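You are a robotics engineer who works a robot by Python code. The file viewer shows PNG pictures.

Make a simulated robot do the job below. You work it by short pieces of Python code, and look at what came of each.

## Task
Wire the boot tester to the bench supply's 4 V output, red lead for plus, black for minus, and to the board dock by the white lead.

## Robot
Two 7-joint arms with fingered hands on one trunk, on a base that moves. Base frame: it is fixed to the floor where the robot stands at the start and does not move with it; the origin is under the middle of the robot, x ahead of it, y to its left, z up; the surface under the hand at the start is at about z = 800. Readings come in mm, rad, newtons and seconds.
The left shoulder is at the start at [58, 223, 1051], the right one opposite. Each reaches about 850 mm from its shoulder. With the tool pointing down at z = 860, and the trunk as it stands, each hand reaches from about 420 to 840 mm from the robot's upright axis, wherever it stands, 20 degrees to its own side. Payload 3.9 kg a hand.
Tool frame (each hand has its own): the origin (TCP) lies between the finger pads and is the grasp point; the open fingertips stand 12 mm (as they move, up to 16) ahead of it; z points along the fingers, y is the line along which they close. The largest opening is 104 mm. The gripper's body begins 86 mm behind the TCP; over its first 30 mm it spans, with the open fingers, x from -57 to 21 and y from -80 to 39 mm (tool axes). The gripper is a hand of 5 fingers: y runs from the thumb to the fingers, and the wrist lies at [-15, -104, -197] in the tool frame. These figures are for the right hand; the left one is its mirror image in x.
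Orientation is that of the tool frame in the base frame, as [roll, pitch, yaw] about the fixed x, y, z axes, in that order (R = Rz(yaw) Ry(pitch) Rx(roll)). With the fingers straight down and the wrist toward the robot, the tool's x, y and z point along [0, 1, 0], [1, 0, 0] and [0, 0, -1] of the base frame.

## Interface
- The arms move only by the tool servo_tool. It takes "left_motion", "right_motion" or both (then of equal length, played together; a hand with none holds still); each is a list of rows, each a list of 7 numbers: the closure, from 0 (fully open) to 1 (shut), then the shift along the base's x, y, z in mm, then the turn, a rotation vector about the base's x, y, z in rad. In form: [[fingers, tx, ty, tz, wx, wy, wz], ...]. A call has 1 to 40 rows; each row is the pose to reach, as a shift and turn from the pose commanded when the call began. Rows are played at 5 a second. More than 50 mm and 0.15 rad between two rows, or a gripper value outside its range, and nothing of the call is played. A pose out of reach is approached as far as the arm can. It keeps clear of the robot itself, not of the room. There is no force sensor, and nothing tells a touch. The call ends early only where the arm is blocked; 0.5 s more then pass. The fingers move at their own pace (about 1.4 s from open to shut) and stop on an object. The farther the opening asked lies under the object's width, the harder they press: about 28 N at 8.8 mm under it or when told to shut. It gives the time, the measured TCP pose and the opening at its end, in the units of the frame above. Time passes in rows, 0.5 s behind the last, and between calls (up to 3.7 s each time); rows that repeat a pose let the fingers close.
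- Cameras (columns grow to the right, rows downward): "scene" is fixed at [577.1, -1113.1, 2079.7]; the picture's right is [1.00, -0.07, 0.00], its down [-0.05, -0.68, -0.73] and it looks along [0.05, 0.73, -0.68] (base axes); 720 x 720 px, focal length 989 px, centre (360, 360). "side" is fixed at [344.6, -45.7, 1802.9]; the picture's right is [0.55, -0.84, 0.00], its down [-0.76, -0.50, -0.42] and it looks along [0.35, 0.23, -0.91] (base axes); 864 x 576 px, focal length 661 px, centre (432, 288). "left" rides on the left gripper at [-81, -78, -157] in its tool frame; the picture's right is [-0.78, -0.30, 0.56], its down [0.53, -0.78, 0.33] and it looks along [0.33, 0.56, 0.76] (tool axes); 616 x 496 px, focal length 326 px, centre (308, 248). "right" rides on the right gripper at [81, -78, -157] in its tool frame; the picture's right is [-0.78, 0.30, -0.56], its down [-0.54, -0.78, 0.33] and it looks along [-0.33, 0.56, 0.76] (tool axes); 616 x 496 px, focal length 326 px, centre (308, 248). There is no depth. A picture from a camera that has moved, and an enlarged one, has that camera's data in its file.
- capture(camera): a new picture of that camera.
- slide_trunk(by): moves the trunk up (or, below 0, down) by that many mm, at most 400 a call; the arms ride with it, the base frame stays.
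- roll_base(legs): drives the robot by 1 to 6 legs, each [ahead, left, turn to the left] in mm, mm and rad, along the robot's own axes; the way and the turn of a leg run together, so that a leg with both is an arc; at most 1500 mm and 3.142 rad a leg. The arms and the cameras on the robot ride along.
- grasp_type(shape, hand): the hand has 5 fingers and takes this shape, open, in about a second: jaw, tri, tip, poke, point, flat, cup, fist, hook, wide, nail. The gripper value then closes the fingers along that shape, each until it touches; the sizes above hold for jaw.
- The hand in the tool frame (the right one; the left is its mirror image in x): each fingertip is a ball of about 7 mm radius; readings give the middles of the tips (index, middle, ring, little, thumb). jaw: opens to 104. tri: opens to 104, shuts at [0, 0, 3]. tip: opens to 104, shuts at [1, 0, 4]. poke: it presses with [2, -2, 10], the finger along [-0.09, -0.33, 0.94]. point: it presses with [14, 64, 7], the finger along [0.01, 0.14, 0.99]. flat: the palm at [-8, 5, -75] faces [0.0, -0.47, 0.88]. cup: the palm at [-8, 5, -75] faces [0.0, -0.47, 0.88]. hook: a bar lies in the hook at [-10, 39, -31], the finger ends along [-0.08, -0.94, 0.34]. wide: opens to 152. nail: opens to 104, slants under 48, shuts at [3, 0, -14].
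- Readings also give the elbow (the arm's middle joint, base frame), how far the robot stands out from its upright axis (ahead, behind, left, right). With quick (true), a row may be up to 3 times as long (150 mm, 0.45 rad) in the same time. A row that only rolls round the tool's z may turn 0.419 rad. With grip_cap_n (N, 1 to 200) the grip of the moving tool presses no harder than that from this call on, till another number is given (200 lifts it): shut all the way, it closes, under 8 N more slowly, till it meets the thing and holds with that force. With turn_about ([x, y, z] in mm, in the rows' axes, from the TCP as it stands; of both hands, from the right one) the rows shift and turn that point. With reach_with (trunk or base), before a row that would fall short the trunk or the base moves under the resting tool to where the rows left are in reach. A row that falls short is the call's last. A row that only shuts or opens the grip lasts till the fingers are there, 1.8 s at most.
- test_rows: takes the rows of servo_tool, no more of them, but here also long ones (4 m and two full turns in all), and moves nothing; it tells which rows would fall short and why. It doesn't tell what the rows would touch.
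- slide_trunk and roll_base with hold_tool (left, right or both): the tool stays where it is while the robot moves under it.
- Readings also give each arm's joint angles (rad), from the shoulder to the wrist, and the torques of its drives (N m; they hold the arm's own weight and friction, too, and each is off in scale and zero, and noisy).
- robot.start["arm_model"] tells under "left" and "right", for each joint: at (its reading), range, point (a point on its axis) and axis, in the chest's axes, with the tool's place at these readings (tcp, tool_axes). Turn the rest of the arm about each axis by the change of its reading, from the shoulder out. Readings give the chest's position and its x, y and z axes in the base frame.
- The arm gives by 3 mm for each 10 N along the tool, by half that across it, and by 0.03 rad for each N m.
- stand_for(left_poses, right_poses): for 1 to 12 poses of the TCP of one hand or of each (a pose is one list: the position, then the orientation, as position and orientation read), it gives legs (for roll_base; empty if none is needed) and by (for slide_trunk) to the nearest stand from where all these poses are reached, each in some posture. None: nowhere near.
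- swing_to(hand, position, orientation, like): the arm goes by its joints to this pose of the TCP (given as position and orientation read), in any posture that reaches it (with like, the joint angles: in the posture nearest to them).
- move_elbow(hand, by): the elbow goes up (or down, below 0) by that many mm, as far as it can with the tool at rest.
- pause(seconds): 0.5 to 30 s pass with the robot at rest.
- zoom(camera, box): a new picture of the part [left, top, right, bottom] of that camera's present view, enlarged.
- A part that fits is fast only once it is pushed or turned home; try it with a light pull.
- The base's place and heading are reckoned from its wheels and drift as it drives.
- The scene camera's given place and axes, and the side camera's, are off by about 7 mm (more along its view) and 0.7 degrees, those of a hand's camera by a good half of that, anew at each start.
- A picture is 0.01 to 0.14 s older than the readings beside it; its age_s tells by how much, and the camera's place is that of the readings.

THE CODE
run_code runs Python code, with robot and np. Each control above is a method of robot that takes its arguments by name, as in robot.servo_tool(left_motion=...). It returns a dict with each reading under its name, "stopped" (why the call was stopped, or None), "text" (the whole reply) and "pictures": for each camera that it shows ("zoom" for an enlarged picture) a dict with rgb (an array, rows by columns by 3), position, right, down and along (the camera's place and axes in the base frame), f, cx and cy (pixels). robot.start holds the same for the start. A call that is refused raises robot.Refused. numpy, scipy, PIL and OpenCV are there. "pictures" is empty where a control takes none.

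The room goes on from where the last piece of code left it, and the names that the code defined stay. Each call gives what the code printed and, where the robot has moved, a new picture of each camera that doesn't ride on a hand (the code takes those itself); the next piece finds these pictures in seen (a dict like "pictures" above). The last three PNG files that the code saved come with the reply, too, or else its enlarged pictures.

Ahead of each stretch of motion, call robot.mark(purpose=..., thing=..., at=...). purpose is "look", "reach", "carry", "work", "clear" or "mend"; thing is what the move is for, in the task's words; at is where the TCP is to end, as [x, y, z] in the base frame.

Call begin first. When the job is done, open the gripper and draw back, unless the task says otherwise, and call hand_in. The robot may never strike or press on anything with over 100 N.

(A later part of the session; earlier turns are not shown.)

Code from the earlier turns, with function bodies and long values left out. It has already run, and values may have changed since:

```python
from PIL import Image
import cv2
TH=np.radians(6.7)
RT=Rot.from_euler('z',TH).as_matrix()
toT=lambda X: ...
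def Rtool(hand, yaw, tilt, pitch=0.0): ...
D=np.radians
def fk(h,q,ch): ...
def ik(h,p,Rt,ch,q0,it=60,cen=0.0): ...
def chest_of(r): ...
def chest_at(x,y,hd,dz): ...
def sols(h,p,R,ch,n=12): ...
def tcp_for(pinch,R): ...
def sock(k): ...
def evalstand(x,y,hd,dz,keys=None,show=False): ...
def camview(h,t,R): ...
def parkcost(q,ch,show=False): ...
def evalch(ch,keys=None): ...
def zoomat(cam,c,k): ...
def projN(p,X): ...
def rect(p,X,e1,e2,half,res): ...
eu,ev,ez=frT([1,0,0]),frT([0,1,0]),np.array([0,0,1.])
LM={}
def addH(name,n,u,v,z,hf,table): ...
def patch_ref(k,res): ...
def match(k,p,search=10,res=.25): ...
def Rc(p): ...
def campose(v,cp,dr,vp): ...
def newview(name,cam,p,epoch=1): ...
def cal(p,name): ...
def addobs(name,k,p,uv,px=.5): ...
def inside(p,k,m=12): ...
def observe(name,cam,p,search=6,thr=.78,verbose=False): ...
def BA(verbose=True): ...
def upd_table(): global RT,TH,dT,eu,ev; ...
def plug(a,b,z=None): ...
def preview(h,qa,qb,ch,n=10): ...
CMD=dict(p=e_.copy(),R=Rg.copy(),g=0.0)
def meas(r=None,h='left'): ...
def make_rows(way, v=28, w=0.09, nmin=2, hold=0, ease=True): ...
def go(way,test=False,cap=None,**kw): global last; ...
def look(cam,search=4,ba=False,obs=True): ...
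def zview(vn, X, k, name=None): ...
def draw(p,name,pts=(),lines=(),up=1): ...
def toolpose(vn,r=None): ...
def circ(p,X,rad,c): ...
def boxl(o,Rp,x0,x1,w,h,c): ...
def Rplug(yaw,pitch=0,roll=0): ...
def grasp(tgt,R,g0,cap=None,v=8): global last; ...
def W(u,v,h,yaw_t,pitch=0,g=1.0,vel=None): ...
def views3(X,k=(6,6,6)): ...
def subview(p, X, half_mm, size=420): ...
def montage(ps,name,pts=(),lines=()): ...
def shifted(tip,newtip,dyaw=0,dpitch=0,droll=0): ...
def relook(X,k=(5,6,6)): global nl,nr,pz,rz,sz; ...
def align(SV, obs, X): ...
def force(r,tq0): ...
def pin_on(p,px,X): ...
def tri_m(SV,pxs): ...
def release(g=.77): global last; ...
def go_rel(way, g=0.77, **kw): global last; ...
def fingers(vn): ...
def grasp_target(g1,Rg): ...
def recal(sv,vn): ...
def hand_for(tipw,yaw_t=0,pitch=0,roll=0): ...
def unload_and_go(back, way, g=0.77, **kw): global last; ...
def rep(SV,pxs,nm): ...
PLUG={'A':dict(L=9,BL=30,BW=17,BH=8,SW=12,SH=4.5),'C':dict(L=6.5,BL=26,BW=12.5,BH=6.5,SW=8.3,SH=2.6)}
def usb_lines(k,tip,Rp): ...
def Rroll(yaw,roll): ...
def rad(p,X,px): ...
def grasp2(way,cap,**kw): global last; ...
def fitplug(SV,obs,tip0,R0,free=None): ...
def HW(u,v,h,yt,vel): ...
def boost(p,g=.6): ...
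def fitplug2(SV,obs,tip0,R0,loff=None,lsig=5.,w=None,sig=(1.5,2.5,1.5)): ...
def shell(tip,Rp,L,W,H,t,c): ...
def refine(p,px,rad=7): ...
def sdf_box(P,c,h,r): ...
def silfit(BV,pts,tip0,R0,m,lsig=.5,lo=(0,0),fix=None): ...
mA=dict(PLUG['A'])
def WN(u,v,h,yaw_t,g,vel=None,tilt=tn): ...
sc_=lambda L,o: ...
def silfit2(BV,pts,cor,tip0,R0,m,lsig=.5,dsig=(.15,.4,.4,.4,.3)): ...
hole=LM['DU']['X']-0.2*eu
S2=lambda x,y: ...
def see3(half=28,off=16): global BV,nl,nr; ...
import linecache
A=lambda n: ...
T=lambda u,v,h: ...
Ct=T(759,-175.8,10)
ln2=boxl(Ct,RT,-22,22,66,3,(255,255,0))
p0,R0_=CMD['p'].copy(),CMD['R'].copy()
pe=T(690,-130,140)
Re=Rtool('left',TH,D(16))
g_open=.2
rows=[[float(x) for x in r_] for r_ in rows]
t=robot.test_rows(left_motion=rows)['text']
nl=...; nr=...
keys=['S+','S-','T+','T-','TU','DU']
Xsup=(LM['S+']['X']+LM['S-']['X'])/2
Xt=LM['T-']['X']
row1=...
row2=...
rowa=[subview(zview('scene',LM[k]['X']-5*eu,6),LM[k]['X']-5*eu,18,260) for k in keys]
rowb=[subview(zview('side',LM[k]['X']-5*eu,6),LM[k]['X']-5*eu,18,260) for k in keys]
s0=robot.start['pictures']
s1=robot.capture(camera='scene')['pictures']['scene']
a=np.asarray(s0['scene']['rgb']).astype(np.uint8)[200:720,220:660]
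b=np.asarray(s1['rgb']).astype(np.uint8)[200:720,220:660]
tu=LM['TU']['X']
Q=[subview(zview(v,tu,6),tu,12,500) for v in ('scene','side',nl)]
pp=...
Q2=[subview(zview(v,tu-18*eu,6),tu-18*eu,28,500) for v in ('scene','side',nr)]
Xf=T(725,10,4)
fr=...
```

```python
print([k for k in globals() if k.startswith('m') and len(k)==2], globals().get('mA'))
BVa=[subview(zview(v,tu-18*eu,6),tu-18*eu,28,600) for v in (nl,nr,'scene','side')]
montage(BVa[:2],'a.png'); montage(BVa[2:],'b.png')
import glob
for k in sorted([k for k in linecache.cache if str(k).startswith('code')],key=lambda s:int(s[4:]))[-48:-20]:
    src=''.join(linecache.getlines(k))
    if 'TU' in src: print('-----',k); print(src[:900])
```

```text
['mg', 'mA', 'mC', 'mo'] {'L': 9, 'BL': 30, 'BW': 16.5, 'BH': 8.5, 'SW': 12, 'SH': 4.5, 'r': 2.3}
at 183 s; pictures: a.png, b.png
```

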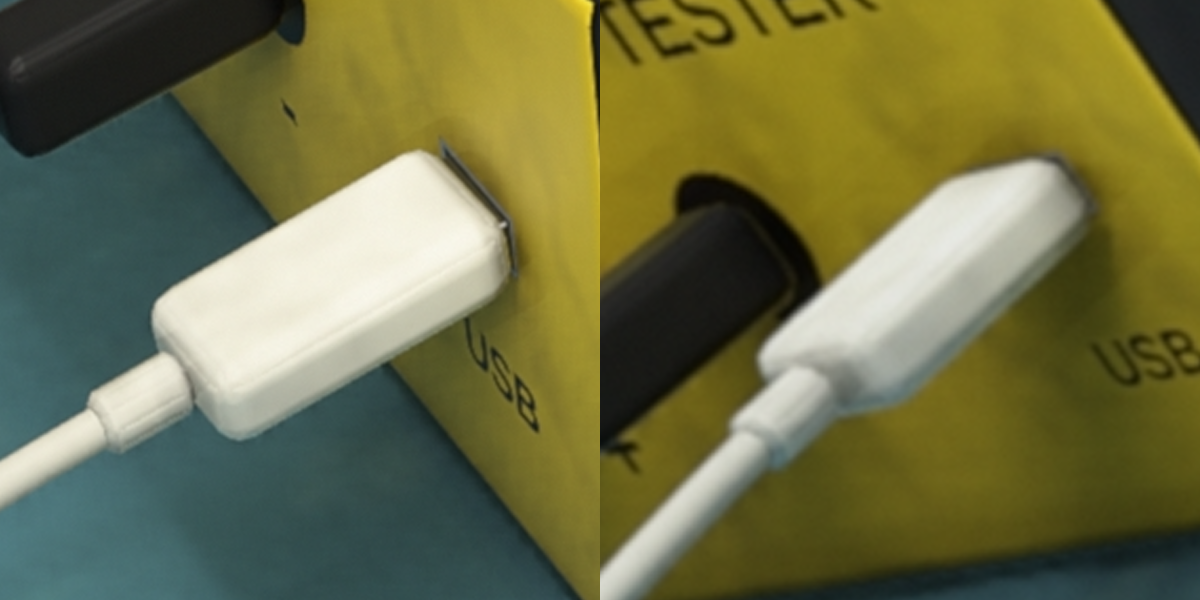

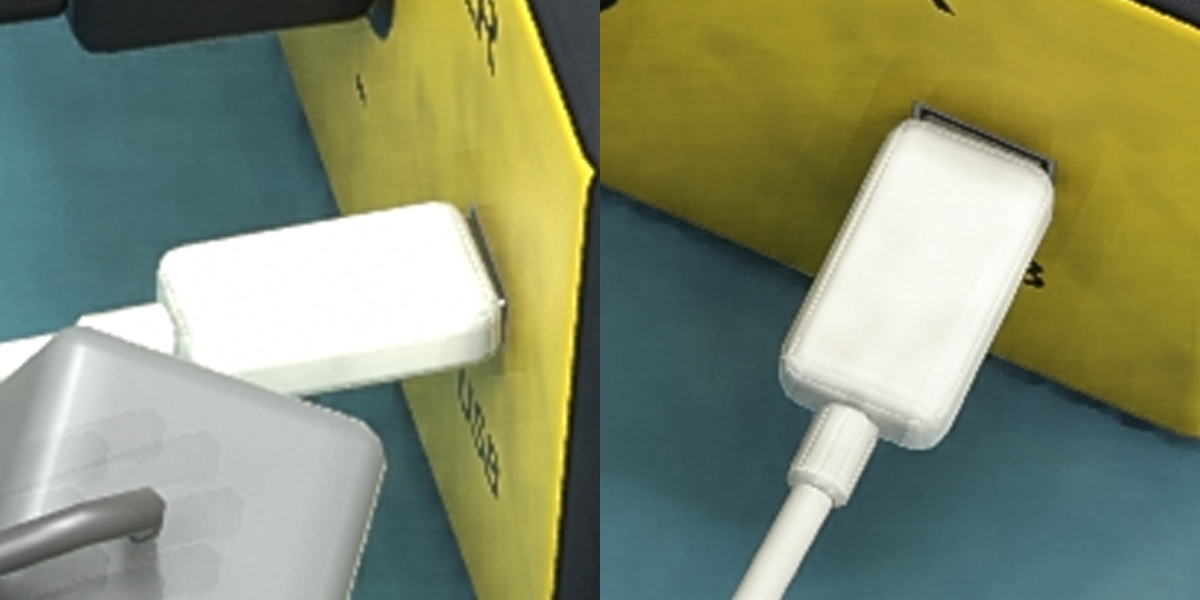

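```python
pts=[(0,'b',[(200,270),(290,218),(380,166),(280,418),(380,364),(470,312),(153,325),(210,418),(508,275),(430,153)]),(0,'r',[(115,380),(145,361),(145,437),(175,420)]),
     (1,'b',[(800,312),(900,220),(950,358),(1050,258),(759,360),(860,411),(1086,205),(1000,163)]),
     (2,'b',[(1420,237),(1500,223),(1600,207),(1520,390),(1600,377),(1660,366),(1358,280),(1667,224),(1699,335)]),
     (3,'b',[(2670,166),(2610,293),(2830,257),(2770,385),(2600,400),(2690,443),(2760,130),(2825,163)]),(3,'r',[(2605,437),(2665,455)])]
tA,RA,dA=silfit2(BVa,pts,[],tu+9*eu,RT.copy(),mA,dsig=(.4,.4,.4,.4,.3))
print('tip-hole',toT(tA-tu),'front face',toT(tA-9*RA[:,0]-tu),'rear',toT(tA-(9+dA[0])*RA[:,0]-tu))
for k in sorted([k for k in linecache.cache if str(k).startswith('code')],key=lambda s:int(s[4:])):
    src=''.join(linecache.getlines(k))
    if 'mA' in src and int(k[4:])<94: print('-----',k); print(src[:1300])
```

```text
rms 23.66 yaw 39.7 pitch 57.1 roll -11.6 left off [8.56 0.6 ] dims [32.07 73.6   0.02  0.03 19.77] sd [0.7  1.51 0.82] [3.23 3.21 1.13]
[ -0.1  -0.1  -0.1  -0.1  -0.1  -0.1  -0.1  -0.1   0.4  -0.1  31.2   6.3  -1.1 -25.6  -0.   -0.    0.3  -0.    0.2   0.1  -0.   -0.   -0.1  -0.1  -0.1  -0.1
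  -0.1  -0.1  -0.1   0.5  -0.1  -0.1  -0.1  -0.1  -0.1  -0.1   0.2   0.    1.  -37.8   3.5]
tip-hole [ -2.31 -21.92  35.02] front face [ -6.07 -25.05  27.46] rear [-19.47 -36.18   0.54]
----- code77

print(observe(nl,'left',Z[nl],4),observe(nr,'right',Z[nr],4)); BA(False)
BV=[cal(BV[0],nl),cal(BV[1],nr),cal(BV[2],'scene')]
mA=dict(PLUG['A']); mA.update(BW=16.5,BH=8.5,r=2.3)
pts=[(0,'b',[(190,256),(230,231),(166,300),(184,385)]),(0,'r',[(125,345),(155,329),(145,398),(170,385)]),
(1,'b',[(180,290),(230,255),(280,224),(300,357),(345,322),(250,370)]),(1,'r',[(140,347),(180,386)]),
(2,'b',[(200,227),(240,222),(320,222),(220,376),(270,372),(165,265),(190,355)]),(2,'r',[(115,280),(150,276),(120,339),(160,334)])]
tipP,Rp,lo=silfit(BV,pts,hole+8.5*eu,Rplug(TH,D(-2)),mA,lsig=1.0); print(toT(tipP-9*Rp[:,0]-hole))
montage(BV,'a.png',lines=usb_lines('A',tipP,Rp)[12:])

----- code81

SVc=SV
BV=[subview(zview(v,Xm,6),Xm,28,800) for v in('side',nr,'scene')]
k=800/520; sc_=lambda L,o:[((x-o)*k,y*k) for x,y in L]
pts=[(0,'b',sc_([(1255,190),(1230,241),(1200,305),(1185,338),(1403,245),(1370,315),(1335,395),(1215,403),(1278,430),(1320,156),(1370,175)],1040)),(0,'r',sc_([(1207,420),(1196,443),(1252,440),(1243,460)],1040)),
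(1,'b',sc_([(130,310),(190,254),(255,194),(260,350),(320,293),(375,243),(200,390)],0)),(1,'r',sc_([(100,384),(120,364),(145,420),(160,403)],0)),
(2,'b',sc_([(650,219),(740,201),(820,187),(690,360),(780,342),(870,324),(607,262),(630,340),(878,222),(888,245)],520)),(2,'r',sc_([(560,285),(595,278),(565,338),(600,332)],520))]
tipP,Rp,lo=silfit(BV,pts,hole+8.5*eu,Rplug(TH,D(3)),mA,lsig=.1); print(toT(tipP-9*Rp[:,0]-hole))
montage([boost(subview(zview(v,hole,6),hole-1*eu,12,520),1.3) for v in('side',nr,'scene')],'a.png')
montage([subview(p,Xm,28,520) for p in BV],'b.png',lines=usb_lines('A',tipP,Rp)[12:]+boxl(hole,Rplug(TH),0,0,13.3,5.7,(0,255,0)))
at 183 s; pictures: none, as the robot has not moved
```

```python
pts2=[(i,pa,[(x-600,y) for x,y in L]) if i==3 else (i,pa,L) for i,pa,L in pts] if False else None
pts=[(0,'b',[(200,270),(290,218),(380,166),(280,418),(380,364),(470,312),(153,325),(210,418),(508,275),(430,153)]),(0,'r',[(115,380),(145,361),(145,437),(175,420)]),
     (1,'b',[(800,312),(900,220),(950,358),(1050,258),(759,360),(860,411),(1086,205),(1000,163)]),
     (2,'b',[(1420,237),(1500,223),(1600,207),(1520,390),(1600,377),(1660,366),(1358,280),(1667,224),(1699,335)]),
     (3,'b',[(2070,166),(2010,293),(2230,257),(2170,385),(2000,400),(2090,443),(2160,130),(2225,163)]),(3,'r',[(2005,437),(2065,455)])]
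tA,RA,dA=silfit2(BVa,pts,[],tu+9*eu,RT.copy(),mA,dsig=(.4,.4,.4,.4,.3))
print('tip-hole',toT(tA-tu),'front face',toT(tA-9*RA[:,0]-tu),'rear',toT(tA-(9+dA[0])*RA[:,0]-tu))
```

```text
rms 0.72 yaw 1.8 pitch 2.2 roll -1.3 left off [ 0.03 -0.02] dims [29.85 16.81  9.15  2.94  3.08] sd [0.1  0.16 0.16] [1.14 0.32 0.29]
[ 0.2  0.1  0.1  0.1  0.5  0.3 -0.5 -0.  -0.2 -0.5  0.2  0.2 -0.2 -0.1  1.1  0.3  1.2 -0.6  0.7  1.3 -1.2 -0.2 -0.8 -0.4 -0.7 -0.3  0.1 -2.6 -0.4  0.1  1.1
  0.2  0.7  0.4  0.6 -0.3  0.6 -0.3  0.5 -0.1  0.1]
tip-hole [8.45 0.2  0.32] front face [-0.54 -0.08 -0.03] rear [-30.35  -1.03  -1.18]
at 183 s; pictures: none, as the robot has not moved
```

```python
Xm=tu-18*eu
BVb=[subview(zview(v,Xm,6),Xm,28,800) for v in('side',nr,'scene')]
k=800/520; sc_=lambda L,o:[((x-o)*k,y*k) for x,y in L]
ptsO=[(0,'b',sc_([(1255,190),(1230,241),(1200,305),(1185,338),(1403,245),(1370,315),(1335,395),(1215,403),(1278,430),(1320,156),(1370,175)],1040)),(0,'r',sc_([(1207,420),(1196,443),(1252,440),(1243,460)],1040)),
(1,'b',sc_([(130,310),(190,254),(255,194),(260,350),(320,293),(375,243),(200,390)],0)),(1,'r',sc_([(100,384),(120,364),(145,420),(160,403)],0)),
(2,'b',sc_([(650,219),(740,201),(820,187),(690,360),(780,342),(870,324),(607,262),(630,340),(878,222),(888,245)],520)),(2,'r',sc_([(560,285),(595,278),(565,338),(600,332)],520))]
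ims=[np.ascontiguousarray(b['rgb']).copy() for b in BVb]
for i,_,L in ptsO:
    for x,y in L: cv2.circle(ims[i],(int(x),int(y)),3,(255,0,0),-1)
Image.fromarray(np.hstack([ims[0],ims[2]])).save('a.png')
# banana plugs for reference
Q=[subview(zview(nl,LM[k_]['X'],6),LM[k_]['X'],12,390) for k_ in ('T+','T-','TU','DU')]
montage([boost(q,.7) for q in Q],'b.png')
```

```text
at 183 s; pictures: a.png, b.png
```

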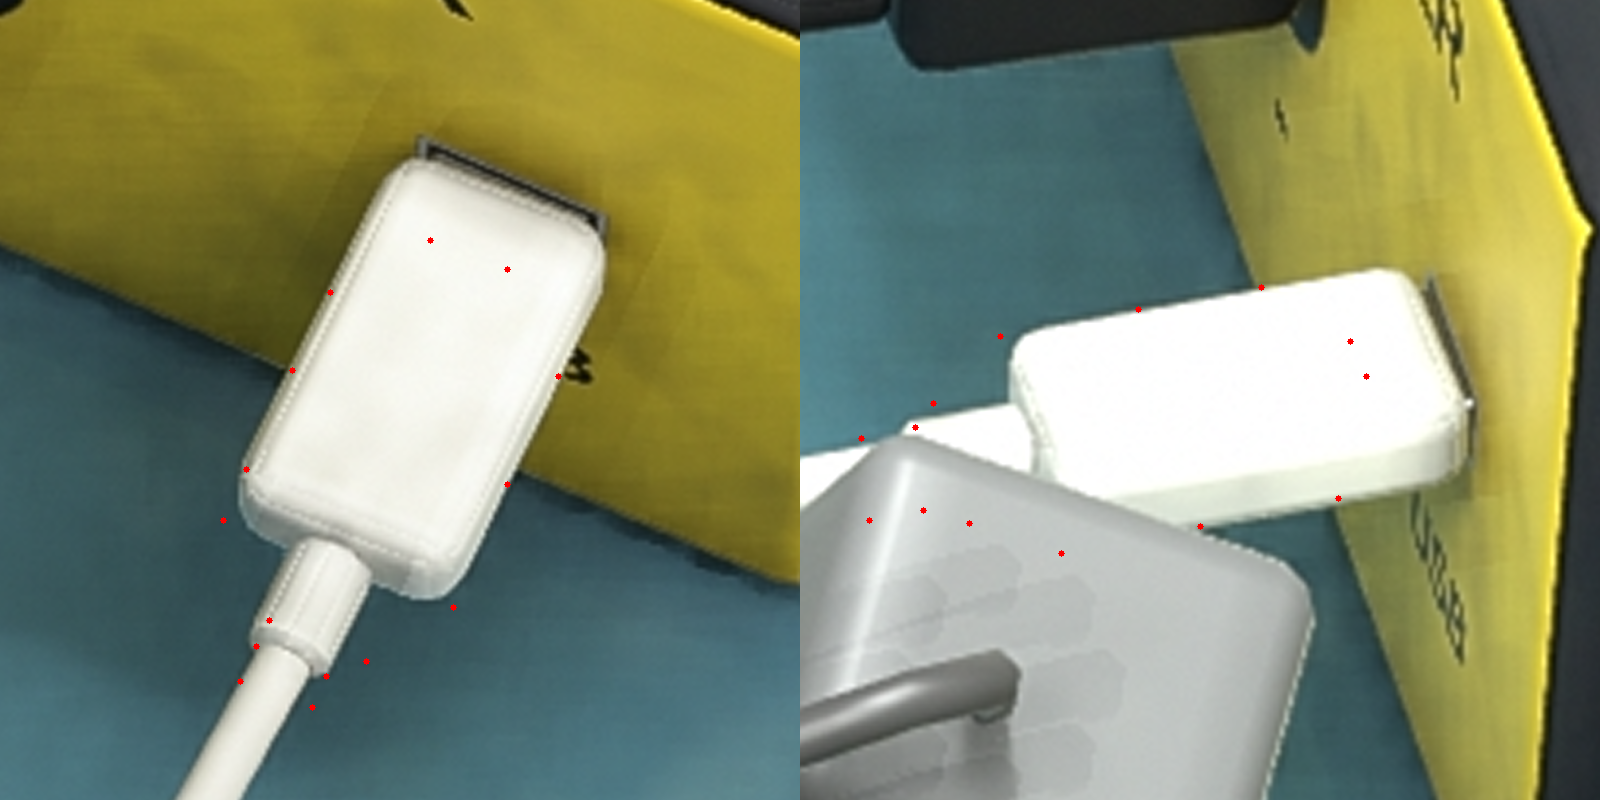

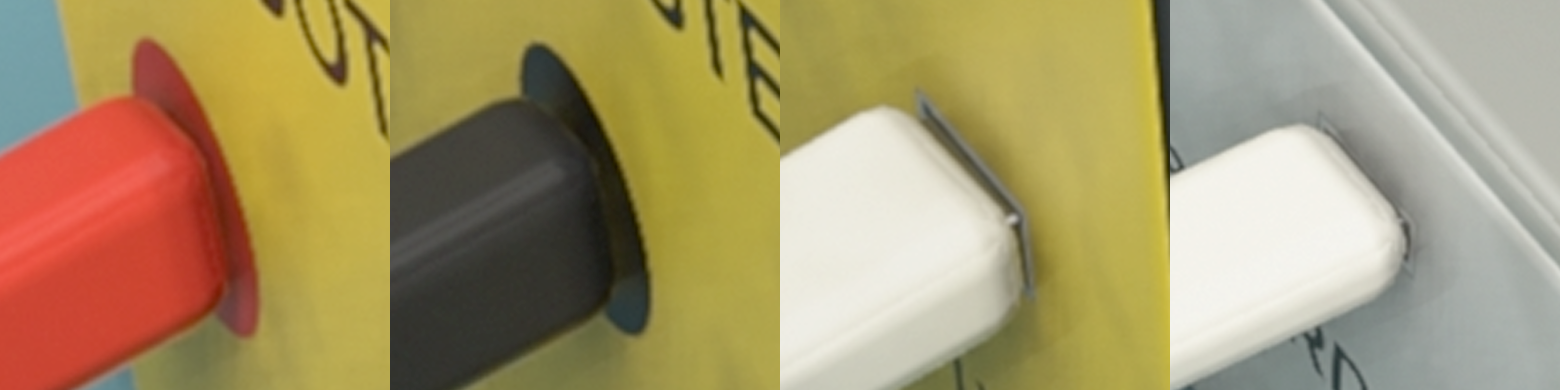

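```python
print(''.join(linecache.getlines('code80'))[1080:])
Xm=tu-12*eu
BVb=[subview(zview(v,Xm,6),Xm,28,800) for v in('side',nr,'scene')]
ims=[np.ascontiguousarray(b['rgb']).copy() for b in BVb]
for i,_,L in ptsO:
    for x,y in L: cv2.circle(ims[i],(int(x),int(y)),3,(255,0,0),-1)
Image.fromarray(np.hstack([ims[0],ims[2]])).save('a.png')
```

```text
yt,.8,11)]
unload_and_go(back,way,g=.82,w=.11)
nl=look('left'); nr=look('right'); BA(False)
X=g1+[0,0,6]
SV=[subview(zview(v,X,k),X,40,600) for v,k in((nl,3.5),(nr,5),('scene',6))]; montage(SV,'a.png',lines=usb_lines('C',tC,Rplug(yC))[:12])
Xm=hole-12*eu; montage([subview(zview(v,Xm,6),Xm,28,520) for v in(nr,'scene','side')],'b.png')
at 183 s; pictures: a.png
```

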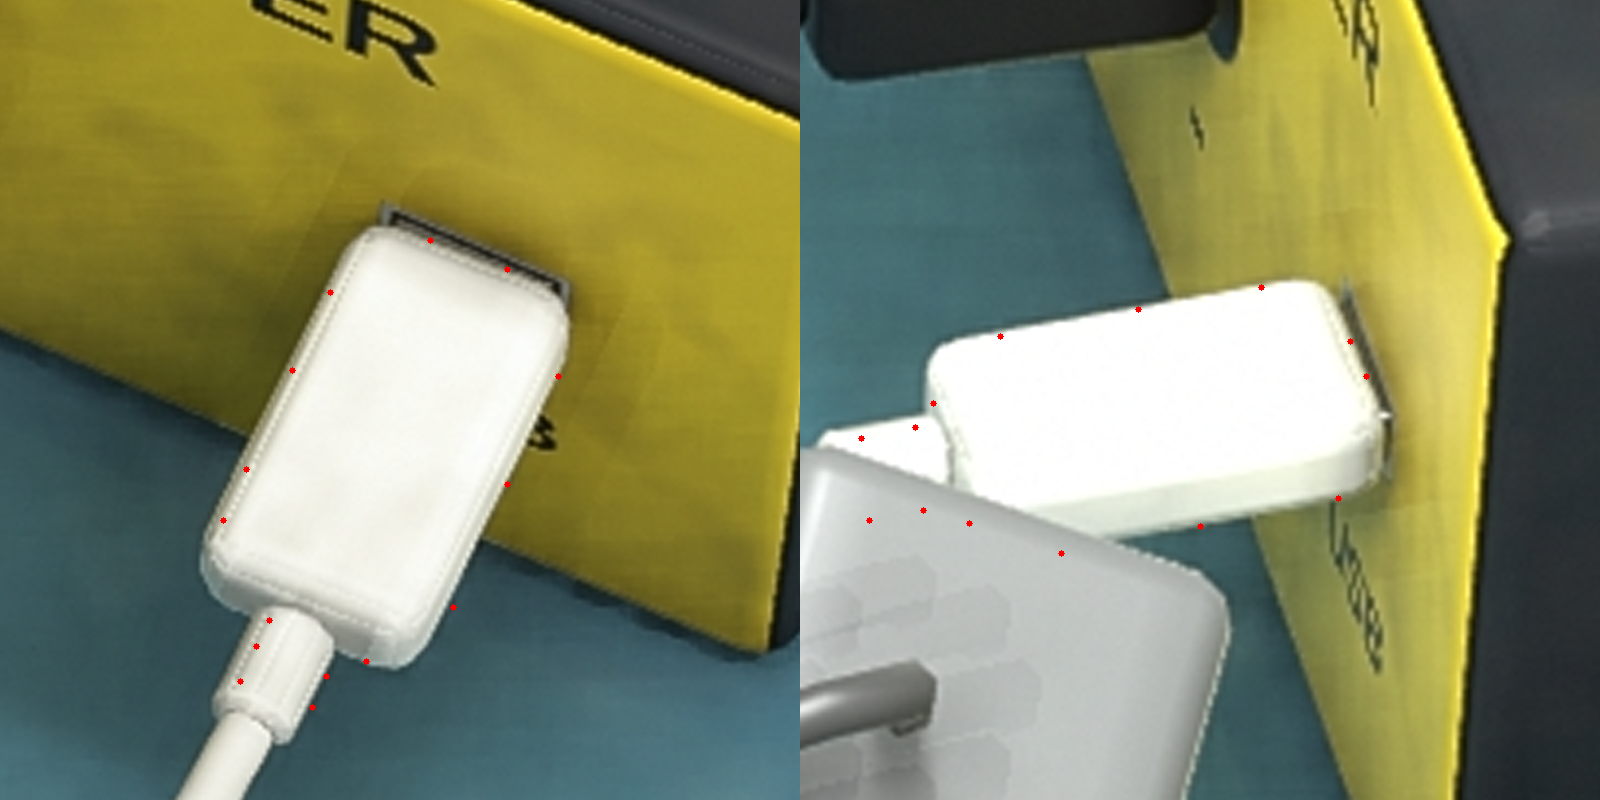

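Request:
hand_in()

```text
Handed in.
```

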